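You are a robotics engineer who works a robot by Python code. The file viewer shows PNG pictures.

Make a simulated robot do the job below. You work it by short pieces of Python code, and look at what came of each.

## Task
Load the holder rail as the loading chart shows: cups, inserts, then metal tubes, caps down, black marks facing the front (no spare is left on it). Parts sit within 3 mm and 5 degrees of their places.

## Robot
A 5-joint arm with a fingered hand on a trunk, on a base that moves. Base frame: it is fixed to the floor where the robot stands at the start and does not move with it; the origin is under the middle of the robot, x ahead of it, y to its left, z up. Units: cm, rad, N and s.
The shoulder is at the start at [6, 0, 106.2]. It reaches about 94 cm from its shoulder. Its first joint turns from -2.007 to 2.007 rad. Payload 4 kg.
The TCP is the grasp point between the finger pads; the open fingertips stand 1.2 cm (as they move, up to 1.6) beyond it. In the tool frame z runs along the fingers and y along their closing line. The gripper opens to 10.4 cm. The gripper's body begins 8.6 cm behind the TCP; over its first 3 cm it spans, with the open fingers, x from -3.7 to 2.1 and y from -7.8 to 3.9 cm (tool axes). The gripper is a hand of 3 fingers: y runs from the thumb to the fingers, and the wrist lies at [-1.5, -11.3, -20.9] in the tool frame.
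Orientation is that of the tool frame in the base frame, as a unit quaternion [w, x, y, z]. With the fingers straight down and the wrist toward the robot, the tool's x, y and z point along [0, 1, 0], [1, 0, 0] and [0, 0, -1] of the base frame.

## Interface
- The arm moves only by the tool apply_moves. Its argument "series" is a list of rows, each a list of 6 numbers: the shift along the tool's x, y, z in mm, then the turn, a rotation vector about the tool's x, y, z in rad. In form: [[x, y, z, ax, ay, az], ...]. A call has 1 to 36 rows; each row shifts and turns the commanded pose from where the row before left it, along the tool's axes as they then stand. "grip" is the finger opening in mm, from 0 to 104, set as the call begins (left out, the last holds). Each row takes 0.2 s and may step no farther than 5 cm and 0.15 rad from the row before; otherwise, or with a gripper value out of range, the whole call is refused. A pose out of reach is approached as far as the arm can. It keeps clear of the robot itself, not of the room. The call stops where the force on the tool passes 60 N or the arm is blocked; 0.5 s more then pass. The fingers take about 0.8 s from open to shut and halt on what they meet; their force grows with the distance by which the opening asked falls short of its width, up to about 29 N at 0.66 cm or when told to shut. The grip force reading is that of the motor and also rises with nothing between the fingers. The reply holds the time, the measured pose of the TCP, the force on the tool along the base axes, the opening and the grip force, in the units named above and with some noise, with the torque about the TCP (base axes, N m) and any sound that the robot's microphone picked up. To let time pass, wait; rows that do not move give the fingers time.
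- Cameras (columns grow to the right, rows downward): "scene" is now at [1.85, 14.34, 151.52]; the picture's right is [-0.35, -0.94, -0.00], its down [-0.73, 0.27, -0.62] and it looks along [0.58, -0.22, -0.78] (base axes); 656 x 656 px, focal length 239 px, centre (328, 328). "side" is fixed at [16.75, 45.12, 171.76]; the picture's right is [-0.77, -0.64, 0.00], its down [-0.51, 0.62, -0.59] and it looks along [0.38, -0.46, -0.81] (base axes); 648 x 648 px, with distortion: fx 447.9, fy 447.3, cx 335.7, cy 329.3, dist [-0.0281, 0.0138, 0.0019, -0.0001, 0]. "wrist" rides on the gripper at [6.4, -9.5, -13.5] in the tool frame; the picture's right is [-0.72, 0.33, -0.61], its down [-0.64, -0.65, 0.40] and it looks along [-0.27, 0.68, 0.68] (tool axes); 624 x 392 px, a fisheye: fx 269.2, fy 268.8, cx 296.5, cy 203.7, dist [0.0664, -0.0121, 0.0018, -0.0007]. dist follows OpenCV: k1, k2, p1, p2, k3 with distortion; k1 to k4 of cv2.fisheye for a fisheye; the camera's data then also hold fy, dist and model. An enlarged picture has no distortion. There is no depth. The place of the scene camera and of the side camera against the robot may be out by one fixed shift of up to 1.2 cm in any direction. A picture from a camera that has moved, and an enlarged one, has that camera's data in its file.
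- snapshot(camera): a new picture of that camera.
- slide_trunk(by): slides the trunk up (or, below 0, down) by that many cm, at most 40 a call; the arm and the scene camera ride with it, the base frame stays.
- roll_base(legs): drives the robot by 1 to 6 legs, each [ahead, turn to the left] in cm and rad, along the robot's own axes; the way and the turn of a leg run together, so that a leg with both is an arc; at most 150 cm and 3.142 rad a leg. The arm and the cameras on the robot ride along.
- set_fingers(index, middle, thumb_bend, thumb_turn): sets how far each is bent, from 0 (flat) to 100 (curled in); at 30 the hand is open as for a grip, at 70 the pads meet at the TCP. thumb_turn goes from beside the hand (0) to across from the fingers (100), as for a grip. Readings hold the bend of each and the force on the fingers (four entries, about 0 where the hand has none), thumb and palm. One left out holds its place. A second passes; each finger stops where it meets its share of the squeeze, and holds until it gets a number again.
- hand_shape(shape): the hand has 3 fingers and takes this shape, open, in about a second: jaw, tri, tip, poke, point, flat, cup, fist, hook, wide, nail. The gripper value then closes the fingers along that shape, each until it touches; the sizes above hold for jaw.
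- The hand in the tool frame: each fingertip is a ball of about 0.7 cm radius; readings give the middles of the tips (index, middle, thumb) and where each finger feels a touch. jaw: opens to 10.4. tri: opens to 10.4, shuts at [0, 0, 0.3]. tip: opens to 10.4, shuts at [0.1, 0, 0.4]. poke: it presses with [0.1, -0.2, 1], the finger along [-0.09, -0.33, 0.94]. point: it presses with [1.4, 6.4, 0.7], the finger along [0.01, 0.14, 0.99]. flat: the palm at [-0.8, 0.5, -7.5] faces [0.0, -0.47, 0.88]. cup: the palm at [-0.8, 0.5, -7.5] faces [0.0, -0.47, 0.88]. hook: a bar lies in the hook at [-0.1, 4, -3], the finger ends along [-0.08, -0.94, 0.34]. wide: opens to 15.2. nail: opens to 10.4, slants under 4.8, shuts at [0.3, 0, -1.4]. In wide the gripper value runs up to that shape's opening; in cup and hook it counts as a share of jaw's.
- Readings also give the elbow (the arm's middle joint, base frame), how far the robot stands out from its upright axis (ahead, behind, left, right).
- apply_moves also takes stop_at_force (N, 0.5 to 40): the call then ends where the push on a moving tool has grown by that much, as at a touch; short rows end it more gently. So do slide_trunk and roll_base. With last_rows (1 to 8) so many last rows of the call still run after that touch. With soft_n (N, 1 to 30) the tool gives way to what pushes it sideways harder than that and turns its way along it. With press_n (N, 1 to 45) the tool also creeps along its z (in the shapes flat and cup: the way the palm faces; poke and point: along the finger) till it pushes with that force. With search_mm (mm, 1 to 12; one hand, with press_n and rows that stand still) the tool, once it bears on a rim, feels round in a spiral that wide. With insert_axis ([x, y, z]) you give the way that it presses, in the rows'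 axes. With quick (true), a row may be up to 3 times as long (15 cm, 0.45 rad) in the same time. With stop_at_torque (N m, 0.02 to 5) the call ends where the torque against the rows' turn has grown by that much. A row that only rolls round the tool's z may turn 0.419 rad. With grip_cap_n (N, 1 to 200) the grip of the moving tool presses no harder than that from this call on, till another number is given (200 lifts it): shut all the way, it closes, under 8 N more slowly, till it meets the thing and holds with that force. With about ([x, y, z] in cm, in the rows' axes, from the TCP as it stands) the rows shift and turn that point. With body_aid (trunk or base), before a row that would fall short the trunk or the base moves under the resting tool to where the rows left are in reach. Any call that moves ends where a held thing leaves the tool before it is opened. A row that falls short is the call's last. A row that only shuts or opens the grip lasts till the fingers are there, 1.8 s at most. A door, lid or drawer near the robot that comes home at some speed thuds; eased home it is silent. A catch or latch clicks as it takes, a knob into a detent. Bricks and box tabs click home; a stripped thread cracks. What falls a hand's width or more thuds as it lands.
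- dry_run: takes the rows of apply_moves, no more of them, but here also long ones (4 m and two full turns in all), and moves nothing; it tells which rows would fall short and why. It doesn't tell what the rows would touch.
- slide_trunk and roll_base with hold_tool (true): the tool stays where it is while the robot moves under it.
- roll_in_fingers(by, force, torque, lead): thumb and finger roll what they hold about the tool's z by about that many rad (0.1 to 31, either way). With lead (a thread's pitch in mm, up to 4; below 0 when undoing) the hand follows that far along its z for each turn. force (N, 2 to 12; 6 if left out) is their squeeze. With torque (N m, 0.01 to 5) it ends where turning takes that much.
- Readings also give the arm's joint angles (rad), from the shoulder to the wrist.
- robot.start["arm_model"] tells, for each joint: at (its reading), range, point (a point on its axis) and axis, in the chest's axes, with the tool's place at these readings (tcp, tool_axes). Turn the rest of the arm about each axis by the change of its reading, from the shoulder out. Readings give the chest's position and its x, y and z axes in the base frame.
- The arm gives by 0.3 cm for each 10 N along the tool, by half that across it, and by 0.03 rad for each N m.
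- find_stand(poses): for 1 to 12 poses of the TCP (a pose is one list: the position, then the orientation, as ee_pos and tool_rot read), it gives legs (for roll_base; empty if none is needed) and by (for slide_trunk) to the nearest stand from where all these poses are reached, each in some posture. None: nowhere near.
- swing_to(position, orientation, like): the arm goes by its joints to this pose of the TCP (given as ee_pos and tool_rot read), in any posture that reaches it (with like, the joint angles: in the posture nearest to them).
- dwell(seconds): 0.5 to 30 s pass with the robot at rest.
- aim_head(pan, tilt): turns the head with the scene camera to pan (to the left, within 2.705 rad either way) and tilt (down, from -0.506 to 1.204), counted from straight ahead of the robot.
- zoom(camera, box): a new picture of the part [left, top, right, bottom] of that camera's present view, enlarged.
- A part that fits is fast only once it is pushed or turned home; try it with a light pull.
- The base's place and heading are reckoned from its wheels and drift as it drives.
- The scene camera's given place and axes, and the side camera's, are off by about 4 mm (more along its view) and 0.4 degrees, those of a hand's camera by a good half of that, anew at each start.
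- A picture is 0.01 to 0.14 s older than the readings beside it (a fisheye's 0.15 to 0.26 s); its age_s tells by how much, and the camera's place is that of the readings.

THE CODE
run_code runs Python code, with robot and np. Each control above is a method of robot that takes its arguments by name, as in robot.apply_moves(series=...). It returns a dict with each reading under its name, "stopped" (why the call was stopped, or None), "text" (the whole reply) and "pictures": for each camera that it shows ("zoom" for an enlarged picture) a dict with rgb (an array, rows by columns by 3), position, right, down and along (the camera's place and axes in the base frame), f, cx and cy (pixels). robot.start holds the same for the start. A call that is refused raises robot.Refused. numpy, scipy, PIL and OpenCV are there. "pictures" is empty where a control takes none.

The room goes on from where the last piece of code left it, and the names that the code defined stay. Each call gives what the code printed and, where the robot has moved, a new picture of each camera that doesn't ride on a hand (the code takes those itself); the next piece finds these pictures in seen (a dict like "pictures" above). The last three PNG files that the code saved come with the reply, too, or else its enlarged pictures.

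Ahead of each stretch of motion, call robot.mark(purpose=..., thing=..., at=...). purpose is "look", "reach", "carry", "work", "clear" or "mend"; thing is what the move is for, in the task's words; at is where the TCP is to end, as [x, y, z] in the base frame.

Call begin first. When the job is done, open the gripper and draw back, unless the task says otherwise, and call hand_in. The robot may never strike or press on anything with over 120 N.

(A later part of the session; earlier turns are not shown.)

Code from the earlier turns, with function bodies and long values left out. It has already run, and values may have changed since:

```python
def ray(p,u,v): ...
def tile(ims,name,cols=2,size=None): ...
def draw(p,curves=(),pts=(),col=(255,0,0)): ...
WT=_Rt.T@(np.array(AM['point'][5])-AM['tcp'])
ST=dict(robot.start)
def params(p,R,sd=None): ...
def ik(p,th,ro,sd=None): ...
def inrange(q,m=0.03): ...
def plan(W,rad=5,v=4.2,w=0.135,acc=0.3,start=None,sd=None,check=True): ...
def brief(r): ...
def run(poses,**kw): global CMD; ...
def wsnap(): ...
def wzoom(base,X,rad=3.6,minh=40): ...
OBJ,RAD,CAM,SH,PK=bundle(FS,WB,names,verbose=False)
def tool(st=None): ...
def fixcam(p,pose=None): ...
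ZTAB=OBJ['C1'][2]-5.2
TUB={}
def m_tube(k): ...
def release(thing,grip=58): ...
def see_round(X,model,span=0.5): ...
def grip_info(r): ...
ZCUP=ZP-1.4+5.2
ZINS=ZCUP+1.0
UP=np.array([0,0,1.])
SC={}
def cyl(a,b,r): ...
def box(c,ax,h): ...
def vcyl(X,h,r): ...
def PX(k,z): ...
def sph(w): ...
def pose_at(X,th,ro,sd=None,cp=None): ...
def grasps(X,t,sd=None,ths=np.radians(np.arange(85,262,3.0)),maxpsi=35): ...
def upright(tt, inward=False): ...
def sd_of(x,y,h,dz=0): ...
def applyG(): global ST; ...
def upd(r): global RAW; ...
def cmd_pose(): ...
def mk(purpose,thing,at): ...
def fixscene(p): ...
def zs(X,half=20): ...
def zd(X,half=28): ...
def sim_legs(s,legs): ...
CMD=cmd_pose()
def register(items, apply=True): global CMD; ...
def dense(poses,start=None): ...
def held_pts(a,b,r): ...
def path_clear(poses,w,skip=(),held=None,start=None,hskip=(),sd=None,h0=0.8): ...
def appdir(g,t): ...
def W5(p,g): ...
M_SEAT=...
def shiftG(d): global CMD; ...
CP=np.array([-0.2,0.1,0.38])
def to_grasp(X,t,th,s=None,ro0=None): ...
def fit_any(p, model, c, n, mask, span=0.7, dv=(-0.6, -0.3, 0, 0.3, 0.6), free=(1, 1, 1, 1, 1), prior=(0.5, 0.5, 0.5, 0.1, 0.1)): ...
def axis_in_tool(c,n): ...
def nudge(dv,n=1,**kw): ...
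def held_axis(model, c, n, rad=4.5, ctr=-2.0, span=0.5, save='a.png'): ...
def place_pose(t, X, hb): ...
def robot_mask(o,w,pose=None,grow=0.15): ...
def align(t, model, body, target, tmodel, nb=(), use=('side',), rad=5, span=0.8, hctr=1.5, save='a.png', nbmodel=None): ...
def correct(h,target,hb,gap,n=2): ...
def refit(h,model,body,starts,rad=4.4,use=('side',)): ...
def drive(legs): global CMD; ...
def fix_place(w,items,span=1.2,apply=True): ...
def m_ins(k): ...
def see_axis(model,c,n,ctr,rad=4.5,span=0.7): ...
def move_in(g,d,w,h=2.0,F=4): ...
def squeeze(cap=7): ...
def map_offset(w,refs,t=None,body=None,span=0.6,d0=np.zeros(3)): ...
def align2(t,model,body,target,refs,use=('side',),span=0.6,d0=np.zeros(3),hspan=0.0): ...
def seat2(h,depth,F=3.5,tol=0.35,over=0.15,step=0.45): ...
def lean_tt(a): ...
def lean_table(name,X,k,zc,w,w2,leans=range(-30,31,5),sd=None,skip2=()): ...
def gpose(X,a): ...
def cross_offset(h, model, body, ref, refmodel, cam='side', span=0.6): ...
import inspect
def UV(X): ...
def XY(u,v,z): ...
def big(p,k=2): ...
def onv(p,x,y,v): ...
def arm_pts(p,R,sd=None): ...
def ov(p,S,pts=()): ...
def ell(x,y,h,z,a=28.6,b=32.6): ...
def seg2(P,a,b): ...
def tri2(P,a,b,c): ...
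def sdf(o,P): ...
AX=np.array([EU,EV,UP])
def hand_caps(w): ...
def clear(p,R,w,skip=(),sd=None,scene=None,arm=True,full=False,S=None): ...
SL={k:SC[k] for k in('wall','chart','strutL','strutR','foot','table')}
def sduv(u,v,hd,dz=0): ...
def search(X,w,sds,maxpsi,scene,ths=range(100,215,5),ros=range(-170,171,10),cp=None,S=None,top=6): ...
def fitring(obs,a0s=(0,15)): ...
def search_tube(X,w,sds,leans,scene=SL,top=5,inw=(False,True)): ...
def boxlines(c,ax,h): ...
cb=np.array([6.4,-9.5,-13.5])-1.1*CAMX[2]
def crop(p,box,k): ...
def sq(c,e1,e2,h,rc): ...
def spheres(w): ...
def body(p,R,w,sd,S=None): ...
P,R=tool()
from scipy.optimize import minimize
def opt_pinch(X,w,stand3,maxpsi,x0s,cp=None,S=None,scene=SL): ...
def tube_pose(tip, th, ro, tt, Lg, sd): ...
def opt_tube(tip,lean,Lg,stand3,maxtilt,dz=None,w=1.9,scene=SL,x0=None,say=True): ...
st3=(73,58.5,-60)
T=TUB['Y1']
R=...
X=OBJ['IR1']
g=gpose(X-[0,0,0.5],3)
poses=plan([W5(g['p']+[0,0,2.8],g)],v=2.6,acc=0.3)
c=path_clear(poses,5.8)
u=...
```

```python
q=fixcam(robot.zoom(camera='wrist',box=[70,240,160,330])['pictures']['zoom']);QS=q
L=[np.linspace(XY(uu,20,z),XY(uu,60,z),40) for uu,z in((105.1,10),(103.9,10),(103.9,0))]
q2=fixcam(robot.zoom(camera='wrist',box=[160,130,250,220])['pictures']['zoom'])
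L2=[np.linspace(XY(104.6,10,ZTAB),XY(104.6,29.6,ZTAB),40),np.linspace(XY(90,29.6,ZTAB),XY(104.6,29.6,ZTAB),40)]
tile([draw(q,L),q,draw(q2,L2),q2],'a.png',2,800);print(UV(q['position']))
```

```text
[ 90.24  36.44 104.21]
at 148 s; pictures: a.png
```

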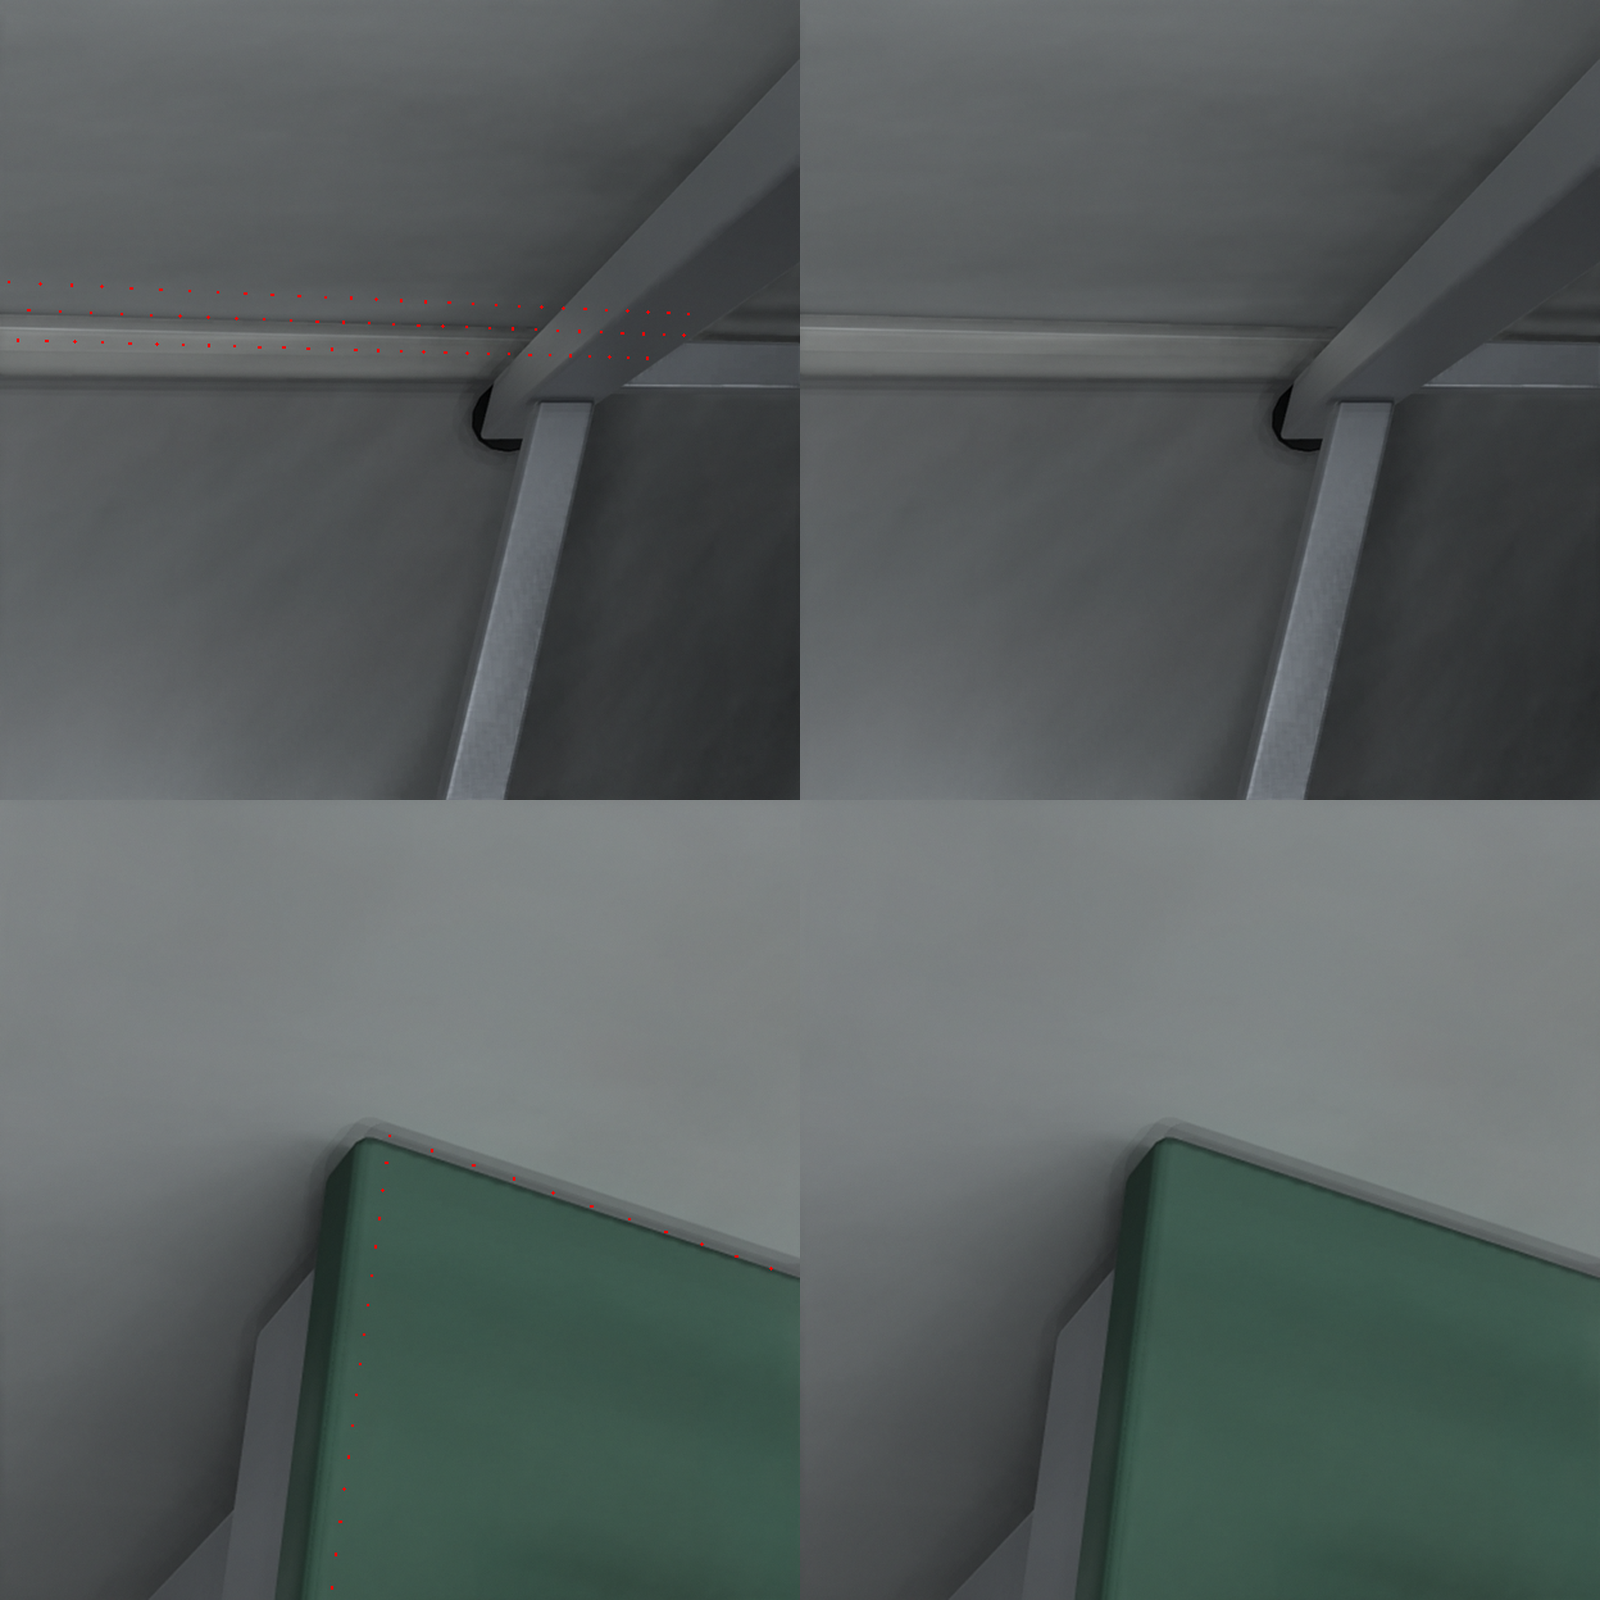

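```python
k=624/800;R_=lambda p,x,y:ray(p,x*k,y*k)[1]
n1=np.cross(R_(QS,799,60),R_(QS,497,378));n2=np.cross(R_(QS,799,266),R_(QS,626,385));n3=np.cross(R_(q2,235,710),R_(QS,497,378))
for a_,b_ in((n1,n2),(n3,n2)):
    d=np.cross(a_,b_);d/=-d[2];print('down',UV(d))
o=UV(QS['position'])
def at(x,y,z,p=QS): d=UV(R_(p,x,y));return (o+d*(z-o[2])/d[2]).round(2)
print('skirt top back',at(5,313,10),at(535,326,10),'top front',at(5,340,10),at(500,350,10),'bottom',at(5,377,0),at(480,381,0))
print('leg foot front-left',at(481,437,1.5),'back-left',at(495,380,1.5),'bar end',at(541,402,20.5),at(593,402,20.5),'back bar',at(700,343,20.5),at(700,385,20.5))
print('table corner',at(368,336,ZTAB,q2),'apron end',at(315,468,82.5,q2),at(258,533,79,q2))
```

```text
down [-0.01 -0.01 -1.  ]
down [-0.01 -0.01 -1.  ]
skirt top back [103.78  47.42  10.  ] [104.13  27.29  10.  ] top front [102.61  47.06  10.  ] [102.82  28.56  10.  ] bottom [102.17  47.64   0.  ] [102.4   28.28   0.  ]
leg foot front-left [99.2  27.64  1.5 ] back-left [102.29  27.7    1.5 ] bar end [99.1  27.28 20.5 ] [99.13 25.16 20.5 ] back bar [102.06  21.06  20.5 ] [100.01  20.67  20.5 ]
table corner [104.5   29.85  83.92] apron end [103.48  29.79  82.5 ] [104.41  29.31  79.  ]
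at 148 s; pictures: none, as the robot has not moved
```

```python
UW=105.05;SC['wall']=('box',XY(UW+10,0,100),AX,np.array([10,300,200.]));SL['wall']=SC['wall']
g=gpose(u['c']-[0,0,0.5],3)
move_in(g,UP,5.8);squeeze(7)
P,R=tool();t=held_axis(m_ins('R'),R.T@(u['c']-P),R.T@UP)
```

```text
Traceback (most recent call last):
  File "code114", line 2, in <module>
    g=gpose(u['c']-[0,0,0.5],3)
  File "code81", line 2, in gpose
    th,ro=upright(lean_tt(a));p,R=pose_at(X,th,ro);return dict(p=p,R=R,th=th,ro=ro,q=ik(p,th,ro))
                                                                                     ~~^^^^^^^^^
  File "code9", line 46, in ik
    if D>L1+L2-0.05: return None
       ^^^^^^^^^^^^
ValueError: The truth value of an array with more than one element is ambiguous. Use a.any() or a.all()
at 148 s; pictures: none, as the robot has not moved
```

```python
L2=35.664152870915075
import dis
def used():
    out=set()
    def walk(co):
        for i in dis.get_instructions(co):
            if i.opname=='LOAD_GLOBAL': out.add(i.argval)
        for c_ in co.co_consts:
            if hasattr(c_,'co_code'): walk(c_)
    for k_,v_ in list(globals().items()):
        if inspect.isfunction(v_) and v_.__globals__ is globals(): walk(v_.__code__)
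    return out
U_=used();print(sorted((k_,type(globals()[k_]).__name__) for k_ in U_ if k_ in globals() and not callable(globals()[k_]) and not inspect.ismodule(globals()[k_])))
print(ik(*CMD[:1],*params(*CMD)[:2]),ST['joint angles'])
```

```text
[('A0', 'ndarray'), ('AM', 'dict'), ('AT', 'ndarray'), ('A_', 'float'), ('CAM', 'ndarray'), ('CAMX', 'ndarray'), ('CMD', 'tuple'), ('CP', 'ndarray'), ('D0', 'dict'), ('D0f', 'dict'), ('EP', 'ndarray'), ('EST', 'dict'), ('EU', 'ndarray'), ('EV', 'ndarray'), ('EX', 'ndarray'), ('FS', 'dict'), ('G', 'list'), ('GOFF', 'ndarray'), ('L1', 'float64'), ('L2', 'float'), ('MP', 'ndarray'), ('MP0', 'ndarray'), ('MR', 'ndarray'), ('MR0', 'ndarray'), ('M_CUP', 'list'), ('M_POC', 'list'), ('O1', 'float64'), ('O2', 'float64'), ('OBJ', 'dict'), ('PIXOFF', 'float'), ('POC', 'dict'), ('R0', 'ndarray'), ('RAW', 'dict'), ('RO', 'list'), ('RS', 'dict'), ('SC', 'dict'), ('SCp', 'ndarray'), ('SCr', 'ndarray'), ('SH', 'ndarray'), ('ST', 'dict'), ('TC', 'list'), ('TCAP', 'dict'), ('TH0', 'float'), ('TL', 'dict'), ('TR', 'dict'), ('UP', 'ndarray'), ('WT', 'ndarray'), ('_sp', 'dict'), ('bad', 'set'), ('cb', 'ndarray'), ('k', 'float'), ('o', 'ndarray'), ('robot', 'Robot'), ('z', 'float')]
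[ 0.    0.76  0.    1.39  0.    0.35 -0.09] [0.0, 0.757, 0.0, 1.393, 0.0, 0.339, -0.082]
at 148 s; pictures: none, as the robot has not moved
```

```python
CB=cb.copy();src=inspect.getsource(spheres).replace('cb','CB');exec(src)
g=gpose(u['c']-[0,0,0.5],3)
move_in(g,UP,5.8);squeeze(7)
P,R=tool();t=held_axis(m_ins('R'),R.T@(u['c']-P),R.T@UP)
```

```text
4 rows; clearance [('IR1', (0.51, (-1.1, 3.6, 0.4), '3/4')), ('table', (3.12, (0.6, 3.6, 0.4), '4/4')), ('wall', (4.3, (1.1, 4.8, -3.8), '1/4')), ('Y1', (4.48, (0.0, -3.6, 0.3), '4/4'))]
t 149.5 stop None p [94.72, 31.75, 88.28] F [-0.3, -0.4, -0.2] T [0.01, -0.01, -0.03] w 5.77 gf 0.0
t 151.2 stop None p [94.71, 31.75, 88.27] F [-0.2, 0.2, 0.3] T [0.02, -0.02, 0.02] w 3.66 gf 6.8
[[0.67, 2.41, 0.42], [-1.09, 2.37, 0.41], [-0.04, -2.78, 0.26]] [5.1, 2.0, 0.0, 0.0, 7.1, 0.1] [[0.51, 1.85, 0.44], [-1.02, 1.93, 0.33], [-0.11, -2.33, 0.26]]
axis through [-0.24  0.14  0.38] dir [-0.04  0.01 -1.  ] h -0.57 world [0.01 0.01 1.  ] 127 215
at 151 s; pictures: scene, side, a.png
```

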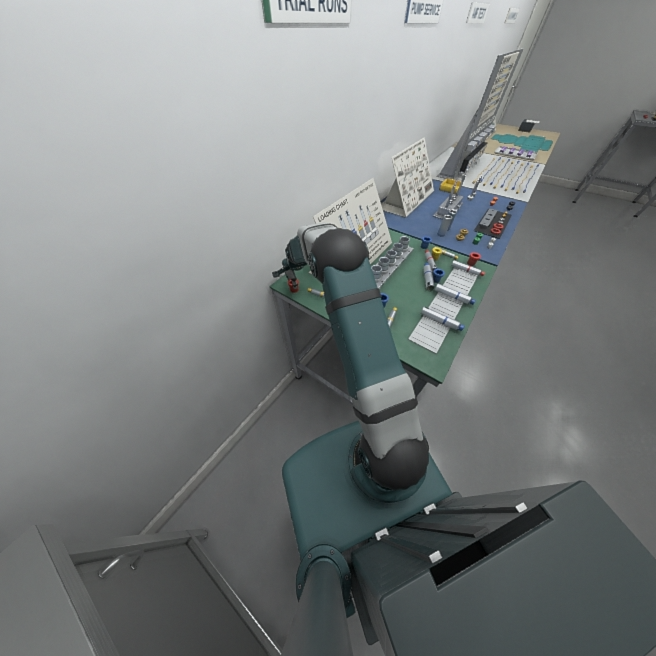

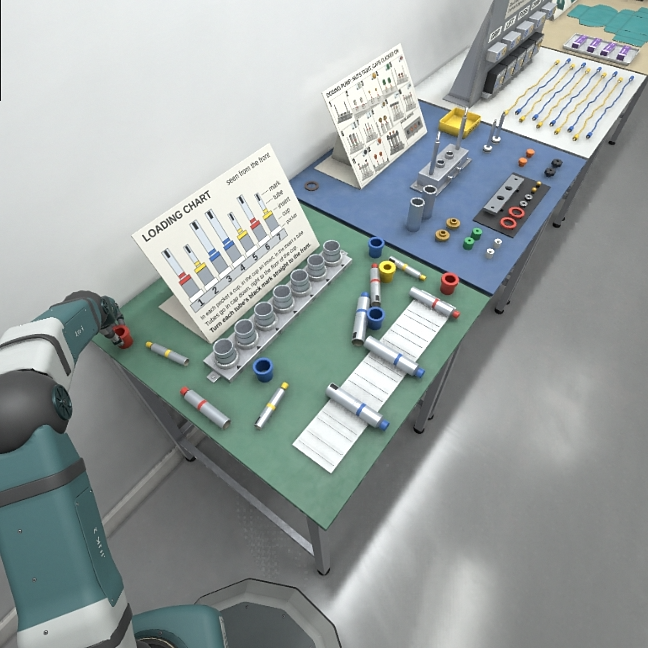

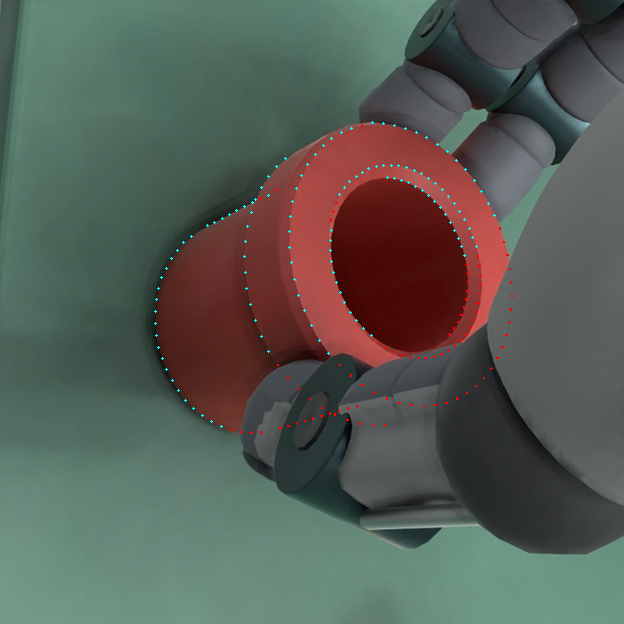

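```python
def carry_to(t,target,hb,vias,w,body_r,skip,thing,v=2.6,acc=0.22,rad=5,go_=True,hskip=('table',),minc=0.4):
    gp=place_pose(t,target,hb);th,ro,_=params(*CMD)
    W=[list(x) if len(x)==5 else [*x,th+(gp['th']-th)*(i+0.3)/len(vias),ro+(gp['ro']-ro)*(i+0.3)/len(vias)] for i,x in enumerate(vias)]+[W5(gp['p'],gp)]
    poses=plan(W,rad=rad,v=v,acc=acc)
    c=path_clear(poses,w,skip,held=held_pts(t['ct'],t['ct']+hb*t['nt'],body_r),hskip=hskip)
    if go_ and c>minc:
        mk('carry',thing,gp['p']);r=run(poses);grip_info(r);return r
    print('NOT MOVED')
p0=CMD[0];tgt=PX(1,ZCUP+1.2)
r=carry_to(t,tgt,-4.4,[p0+[-0.5,0,5.5],[76,23,97.5]],4.0,2.2,('IR1',),'red insert')
if r and not r['stopped']:
    h=align2(t,m_ins('R'),(2.2,-4.4),PX(1,ZCUP),[(PX(1,ZCUP),M_SEAT,[]),(OBJ['IB1'],m_ins('B'),[PX(1,ZCUP)])])
```

```text
16 rows; clearance [('held-cup1', (1.2, '34/34')), ('held-cup2', (2.51, '34/34')), ('held-Y1', (3.09, '4/34')), ('chart', (3.25, (-1.5, 4.4, -3.6), '19/34')), ('table', (3.49, (0.6, 2.7, 0.4), '1/34')), ('cup1', (4.33, (0.0, -2.7, 0.3), '34/34'))]
t 154.8 stop None p [71.62, 19.72, 96.42] F [0.2, 0.0, -0.7] T [-0.01, -0.03, 0.01] w 3.6 gf 6.4
[[0.67, 2.41, 0.42], [-1.09, 2.37, 0.41], [-0.04, -2.78, 0.26]] [4.2, 2.7, 0.0, 0.0, 6.5, 0.0] [[0.46, 1.91, 0.45], [-0.96, 1.96, 0.44], [-0.01, -2.28, 0.28]]
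  ref [70.09 18.1  90.94] [-0.25 -0.12 -0.04] 137 248
  ref [61.23 15.12 88.3 ] [-0.22 -0.01  0.19] 206 215
  hand camera alone: axis [ 0. -0.  1.] 127 err [-0.16 -0.29 -1.08]
map offset [-0.23 -0.05  0.1 ] | in hand [-0.31  0.17 -0.12] axis [ 0. -0.  1.] 181 430 err [-0.18 -0.22 -0.99]
at 155 s; pictures: scene, side, a.png
```

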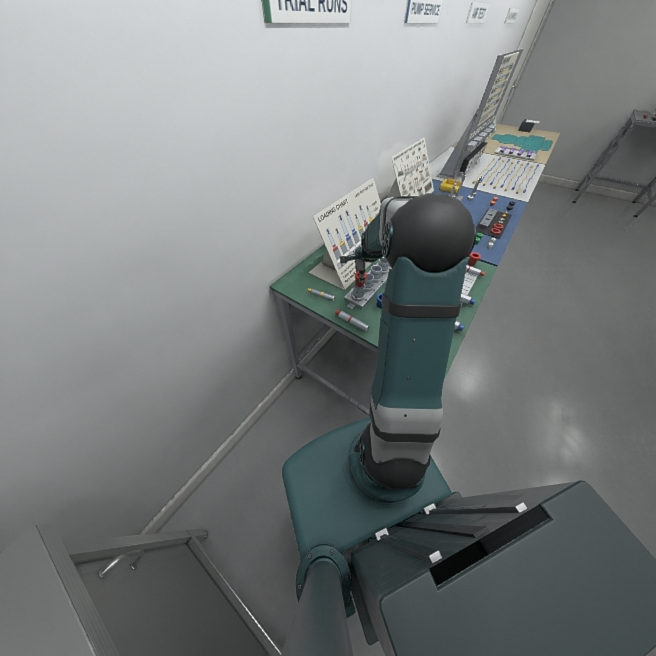

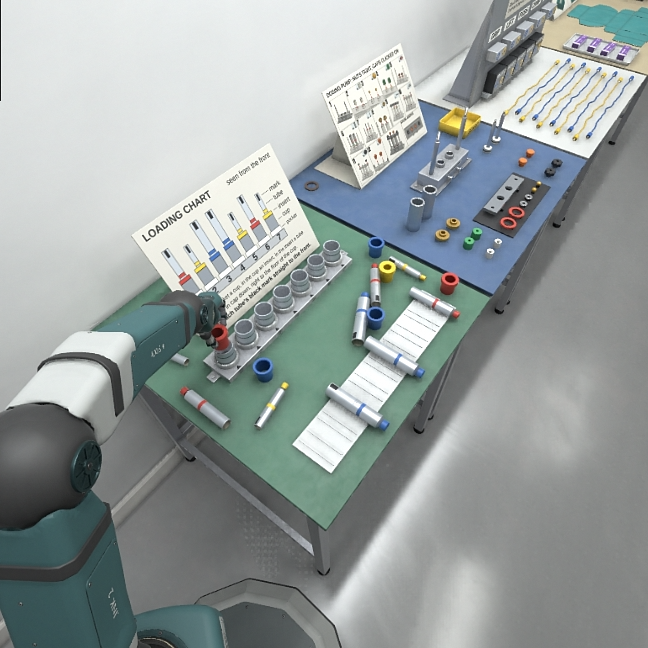

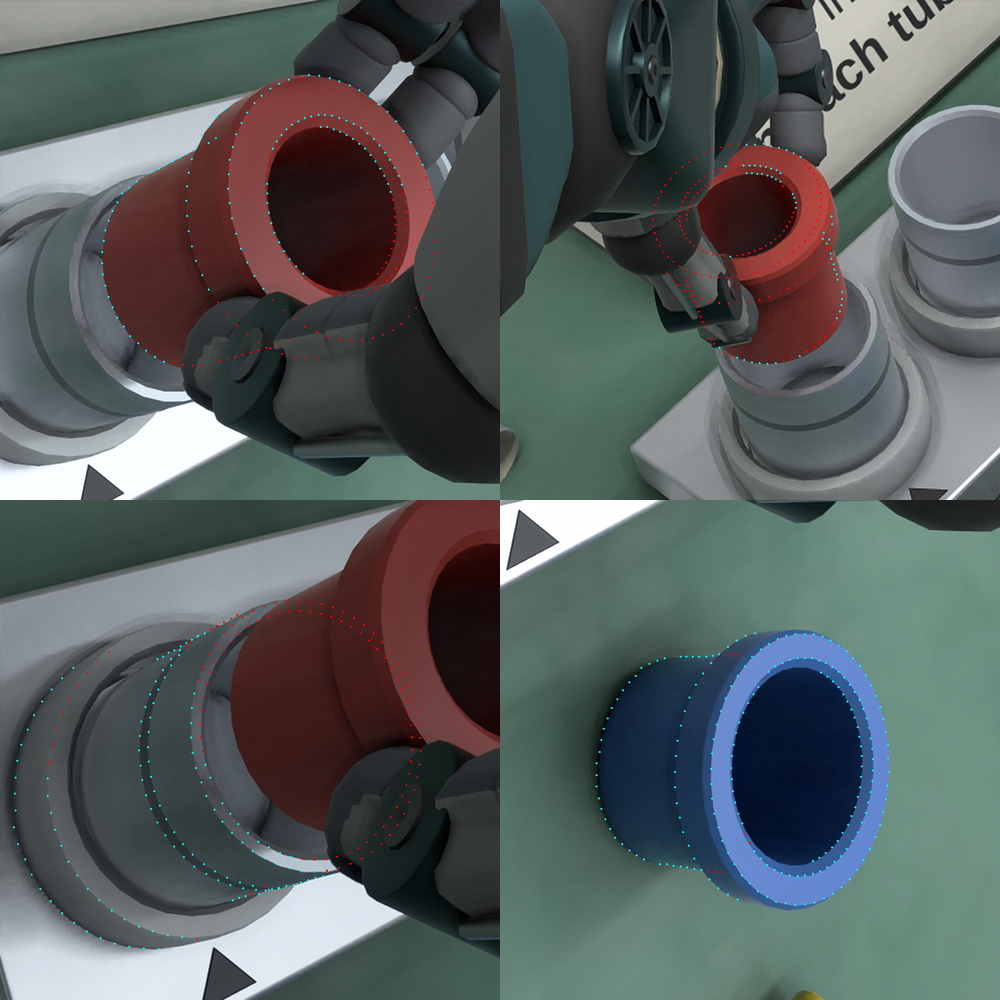

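```python
def fine(t,model,bd,target,refmodel,use=('side',),cam='side',d0=np.zeros(3),ref=None,occ=[]):
    ref=target if ref is None else ref
    h=align2(t,model,bd,target,[(ref,refmodel,occ)],use=(),d0=d0,span=0.5)
    for cam in use: h2=cross_offset(h,model,bd,ref,refmodel,cam)
    return (h2 if use else h),h
h2,h1=fine(t,m_ins('R'),(2.2,-4.4),PX(1,ZCUP),M_SEAT,d0=h['d'])
correct(h2,PX(1,ZCUP),-4.4,0.35)
h2,h1=fine(h2,m_ins('R'),(2.2,-4.4),PX(1,ZCUP),M_SEAT,d0=h2['d'])
```

```text
ref [70.09 18.1  90.94] [-0.24 -0.12 -0.04] 139 248
map offset [-0.24 -0.12 -0.04] | in hand [-0.28  0.1  -0.22] axis [ 0. -0.  1.] 127 215 err [-0.18 -0.36 -1.22]
crossed offset [-0.25  0.18  0.44] miss 0.024 err [-0.19 -0.05 -0.75]
t 155.7 stop None p [71.27, 19.56, 96.05] F [-0.2, -0.2, 0.4] T [-0.05, 0.01, -0.02] w 3.58 gf 7.2
  ref [70.09 18.1  90.94] [-0.04 -0.01  0.08] 128 248
map offset [-0.04 -0.01  0.08] | in hand [-0.3   0.09 -0.2 ] axis [-0.01  0.01  1.  ] 122 215 err [ 0.16 -0.12 -0.83]
crossed offset [-0.04  0.09  0.25] miss 0.021 err [ 0.15 -0.02 -0.67]
at 156 s; pictures: scene, side, a.png, b.png
```

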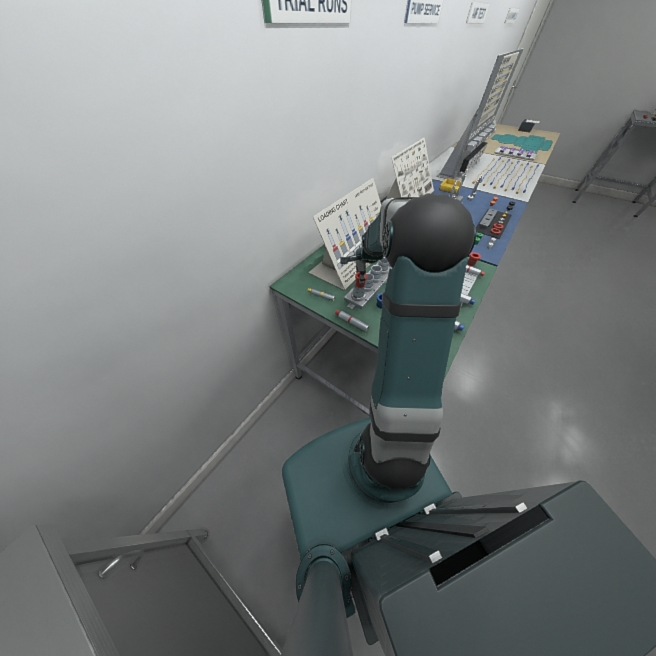

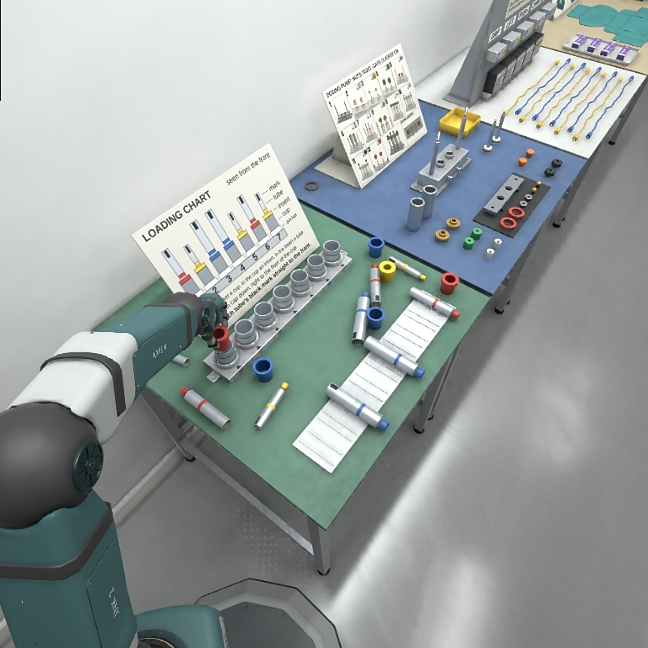

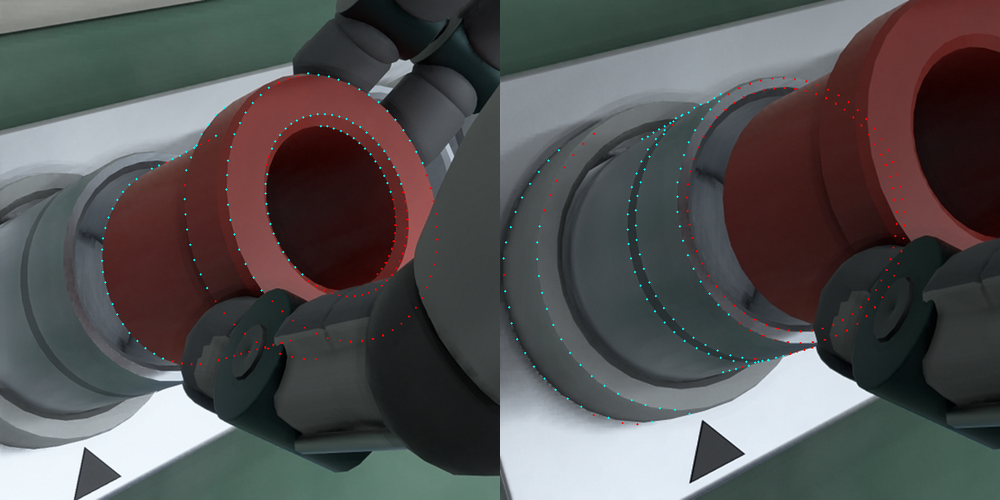

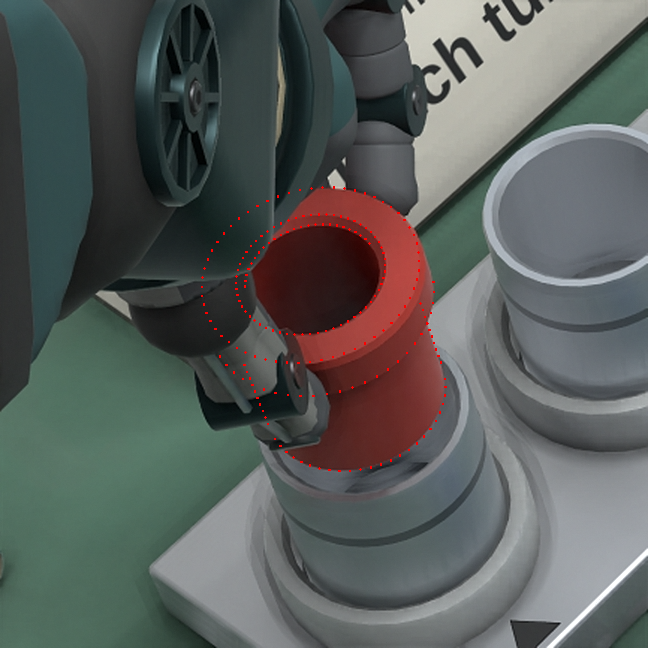

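```python
h=dict(h2);h['err']=np.array([0.13,-0.05,-0.7])
mk('carry','red insert',CMD[0]+[0,0,-4.1]);seat2(h,3.4,F=3.0,over=0.2)
print(ST['contact_force'],ST['finger forces'])
```

```text
t 158.1 stop None p [71.49, 19.6, 91.87] F [0.2, 0.6, 0.2] T [0.01, 0.03, 0.01] w 3.55 gf 7.0
went down 4.22 of 4.1
[[0.67, 2.41, 0.42], [-1.09, 2.37, 0.41], [-0.04, -2.78, 0.26]] [4.5, 2.7, 0.1, 0.0, 6.8, 0.1] [[0.44, 1.86, 0.34], [-0.99, 1.91, 0.4], [-0.2, -2.32, 0.33]]
[0.2, 0.6, 0.2] [4.5, 2.7, 0.1, 0.0, 6.8, 0.1]
at 158 s; pictures: scene, side
```

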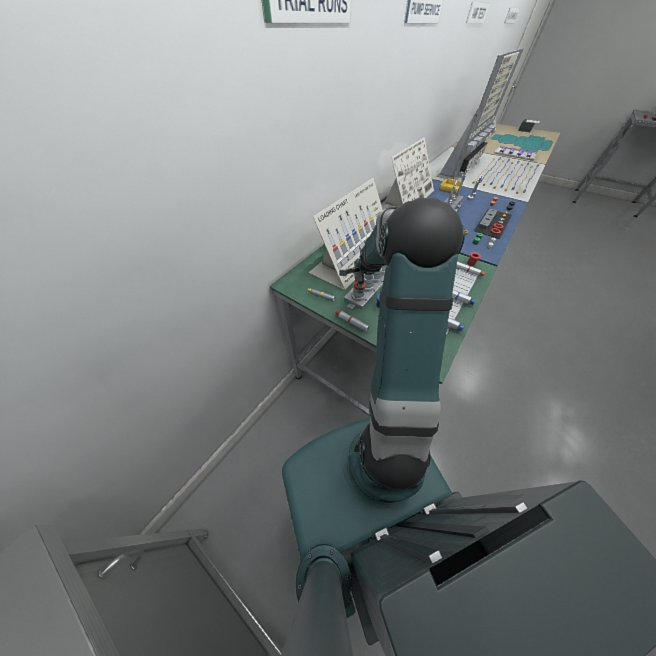

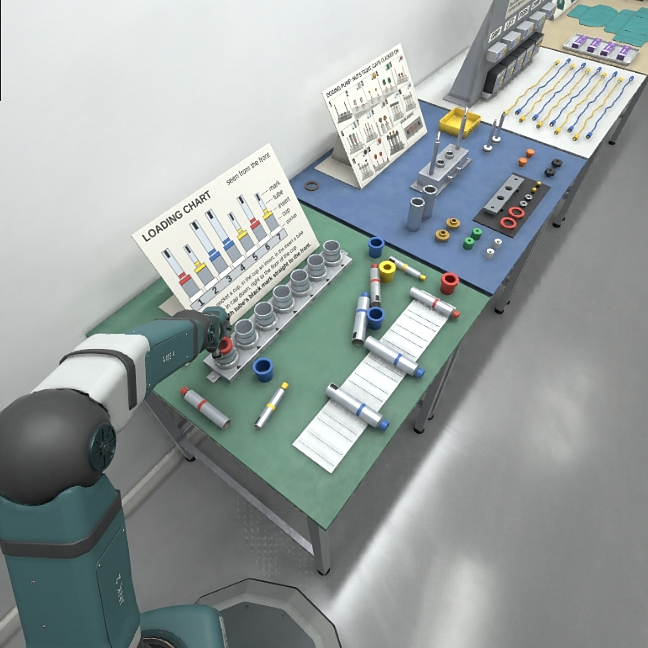

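```python
def look_seat(k,z=ZCUP,name='a.png'):
    w=fixcam(wsnap());tile([zd(PX(k,z),22),wzoom(w,PX(k,z),4.0)],name,2,650)
look_seat(1)
```

```text
at 158 s; pictures: a.png
```

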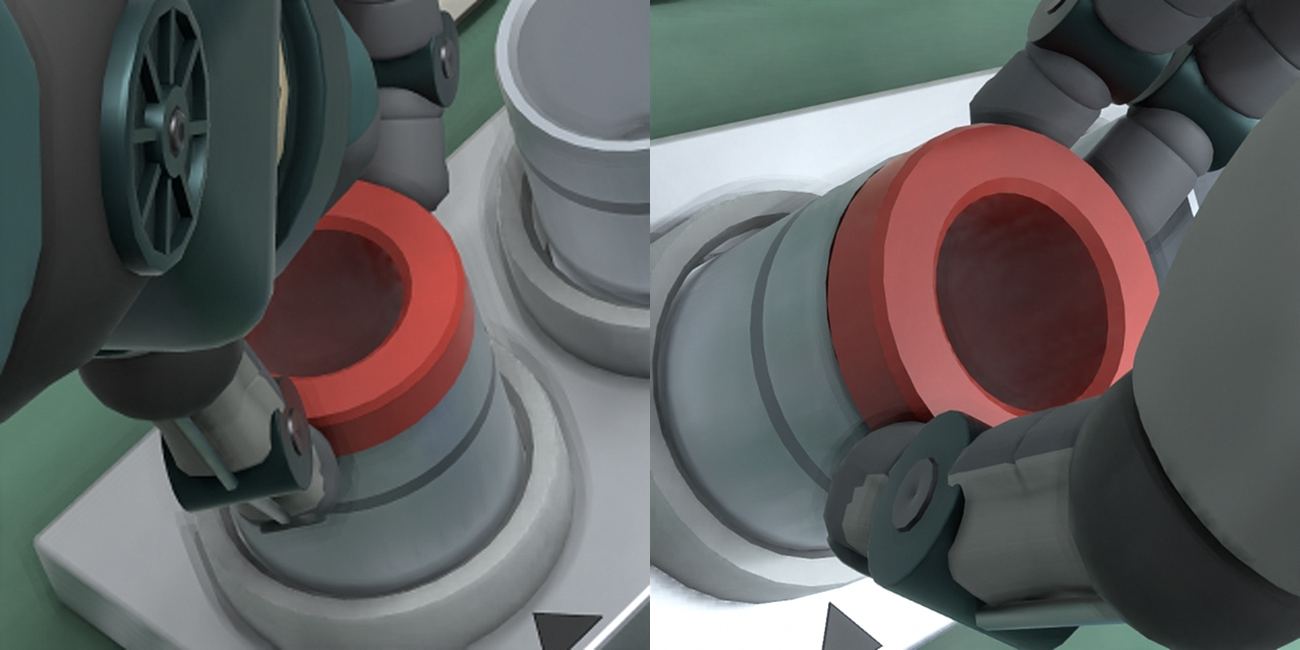

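```python
del SC['IR1'];SC['cup1']=vcyl(PX(1,ZINS),6.2,2.2)
T=TUB['Y1'];Xg=T['c']-2.0*T['t']+[0,0,0.2]
g=to_grasp(Xg,T['t'],np.radians(127),ro0=0.7);d=appdir(g,T['t']);print(np.degrees([g['th'],g['ro']]),g['phi'],g['psi'],d)
p0=CMD[0];th,ro,_=params(*CMD)
poses=plan([[*(p0+[0,0,3.5]),th,ro],W5(g['p']+[-2,-1,8],g),W5(g['p']+3*d,g)],rad=3,v=3.2,acc=0.3)
c=path_clear(poses[2:],4.0,start=poses[1]);c2=path_clear(poses[:2],5.2,('cup1',))
if c>0.5:
    release('red insert',52);mk('reach','yellow tube (as a stick)',g['p'])
    n0=next(i for i,(p,R) in enumerate(poses) if p[2]>p0[2]+2.0)+1;print(n0,len(poses))
    run(poses,grip=52)
    u=see_axis(m_tube('Y'),T['end'],-T['t'],-5.0,rad=6.5)
```

```text
[127.    43.81] 33.75086787828375 5.621422691114208 [-0.02  0.1   1.  ]
9 rows; clearance [('cup1', (1.47, (0.0, -2.7, 0.3), '1/18')), ('Y1', (2.11, (-1.1, 2.7, 0.4), '18/18')), ('chart', (3.12, (-1.5, 4.4, -3.6), '18/18')), ('table', (3.18, (-1.1, 2.7, 0.4), '18/18')), ('cup2', (3.3, (-1.1, 2.7, 0.4), '1/18')), ('P1', (6.13, (0.0, -2.7, 0.3), '1/18'))]
2 rows; clearance [('cup2', (1.11, (-1.1, 3.3, 0.4), '1/3')), ('P1', (4.15, (0.0, -3.3, 0.3), '1/3')), ('P2', (4.3, (-1.1, 3.3, 0.4), '1/3')), ('rail', (5.51, (0.0, -3.3, 0.3), '1/3'))]
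t 159.1 stop None p [71.48, 19.6, 91.88] F [-0.1, 0.2, -0.4] T [-0.02, 0.03, 0.0] w 5.12 gf 0.0
2 11
t 161.7 stop None p [81.99, 27.1, 88.47] F [-0.3, -0.4, 0.1] T [0.02, 0.01, 0.03] w 5.23 gf 0.0
seen [77.12 24.38 84.71] [-0.97 -0.23  0.  ] 104 175 off map [-0.    0.01 -0.16]
at 162 s; pictures: scene, side, a.png
```

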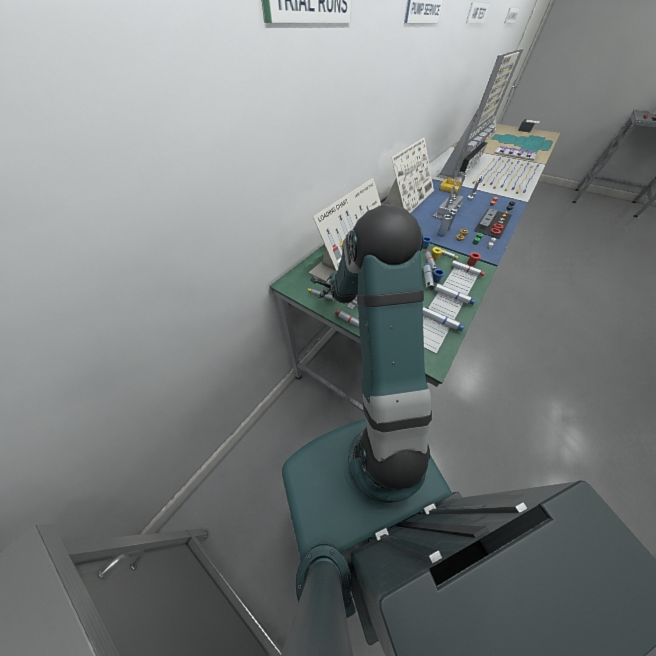

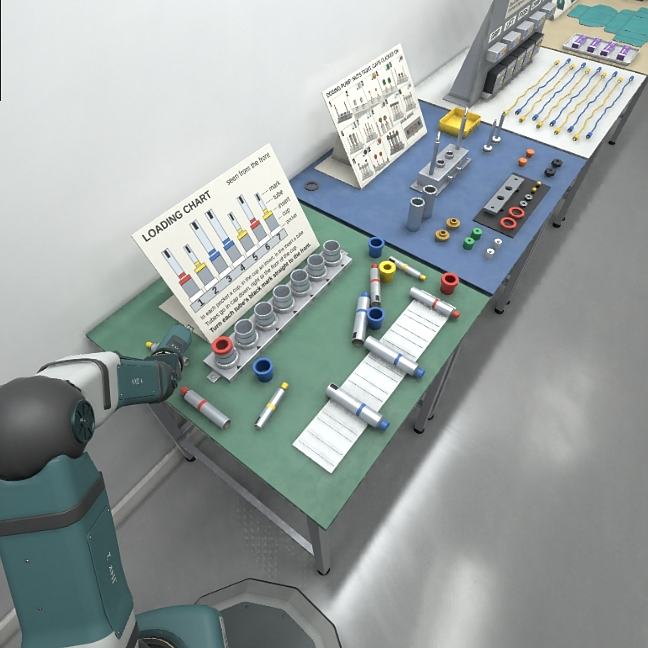

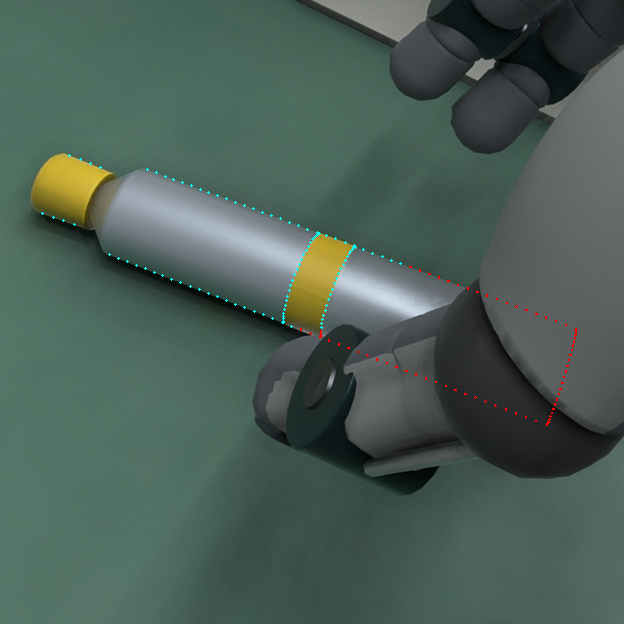

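```python
def move_in(g,d,w,h=2.0,F=4,grip=None,v=1.3,soft=False):
    bias=CMD[0]-tool()[0]
    poses=plan([W5(g['p']+bias+h*d,g),W5(g['p']+bias,g)],rad=0.8,v=v,acc=0.5)
    c=path_clear([(p-bias,R) for p,R in poses],w,start=tool())
    kw={} if F is None else dict(stop_at_force=F)
    if grip is not None: kw['grip']=grip
    r=run(poses,**kw)
    if r['stopped'] and not soft: raise Exception('touched')
    return r
tt=-u['n'].copy();tt[2]=0;tt/=np.linalg.norm(tt);Xg=u['c']+3.75*tt+[0,0,0.27]
g=to_grasp(Xg,tt,np.radians(127),ro0=0.7);d=appdir(g,tt)
move_in(g,d,3.8,grip=38,F=3);squeeze(7)
P,R=tool();t=held_axis(m_tube('Y'),R.T@(u['c']-P),R.T@u['n'],rad=6.5,ctr=-6.0)
```

```text
4 rows; clearance [('table', (0.09, (-1.1, 2.6, 0.4), '4/4')), ('Y1', (0.86, (-1.1, 2.6, 0.4), '3/4')), ('chart', (2.3, (-1.5, 4.4, -3.5), '4/4')), ('cup1', (2.35, (-1.9, 2.0, -8.8), '4/4'))]
t 163.3 stop None p [81.95, 26.68, 85.61] F [0.7, -0.1, 1.6] T [-0.03, -0.02, -0.01] w 3.71 gf 0.0
t 164.8 stop None p [82.04, 26.59, 85.73] F [0.1, -0.5, 5.3] T [-0.04, 0.01, -0.02] w 0.96 gf 7.5
[[0.63, 1.11, 0.42], [-0.99, 1.4, 0.43], [-0.02, -1.6, 0.29]] [5.2, 2.5, 0.1, 0.0, 6.0, 0.0] [[0.6, 0.64, 0.71], [-1.29, 0.96, 0.9], [-0.08, -1.02, 0.52]]
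axis through [-0.45  0.02  0.76] dir [-0.83  0.02 -0.55] h -3.73 world [-0.97 -0.25  0.  ] 106 175
at 165 s; pictures: scene, side, a.png
```

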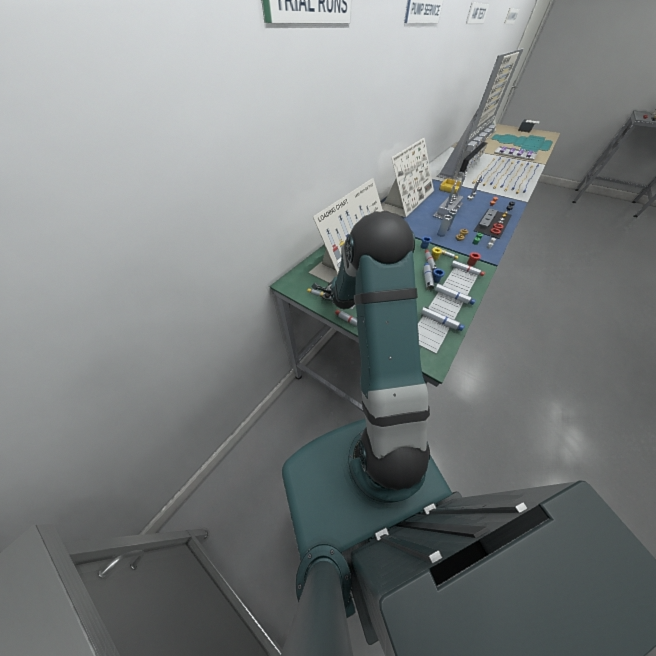

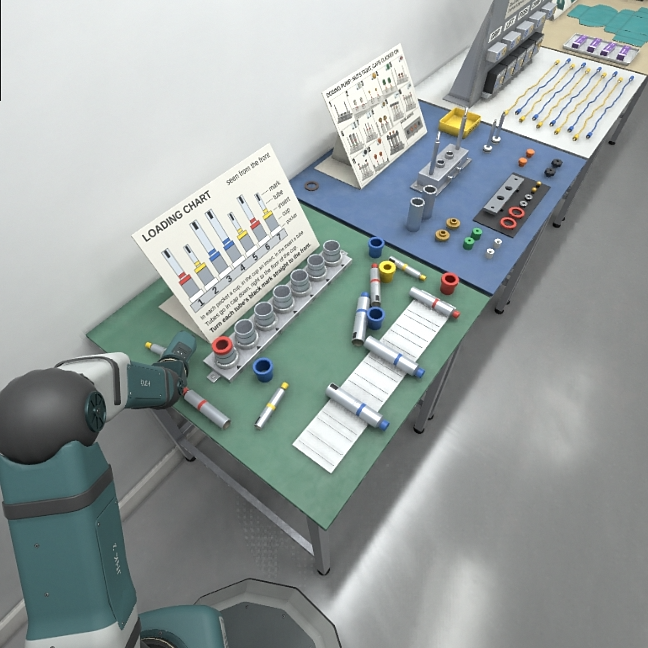

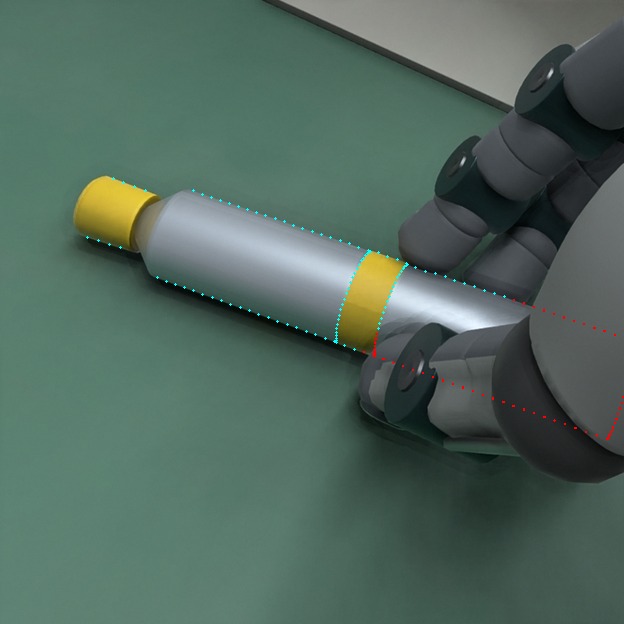

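```python
mk('carry','yellow tube (as a stick)',CMD[0]+[0,0,1.3]);r=nudge([0,0,1.3],2);grip_info(r)
t=held_axis(m_tube('Y'),t['ct'],t['nt'],rad=6.5,ctr=-6.0)
r=upd(robot.dwell(seconds=0.5));brief(r);grip_info(r)
t2=held_axis(m_tube('Y'),t['ct'],t['nt'],rad=6.5,ctr=-6.0)
```

```text
t 165.7 stop None p [82.0, 26.73, 86.95] F [-0.7, 0.1, 0.4] T [0.0, -0.02, 0.0] w 0.75 gf 0.0
[[0.56, 0.43, 0.39], [-1.01, 0.97, 0.26], [-0.03, -0.75, 0.09]] [0.0, 0.1, 0.0, 0.0, 0.1, 0.0] None
axis through [-1.03 -0.03  1.64] dir [-0.83 -0.06 -0.55] h -3.89 world [-0.98 -0.18 -0.01] 91 175
t 166.5 stop None p [82.01, 26.73, 86.99] F [-0.2, -0.8, -0.5] T [0.02, 0.01, 0.02] w 0.0 gf 3.6
[[0.6, 0.32, 0.37], [-1.16, 0.86, 0.36], [0.0, -0.72, 0.33]] [0.1, 1.4, 0.1, 0.0, 0.1, 0.1] [None, [-1.4, 0.52, 0.77], None]
axis through [-1.04 -0.13  1.67] dir [-0.83 -0.06 -0.55] h -3.87 world [-0.98 -0.17 -0.01] 90 175
at 167 s; pictures: scene, side, a.png
```

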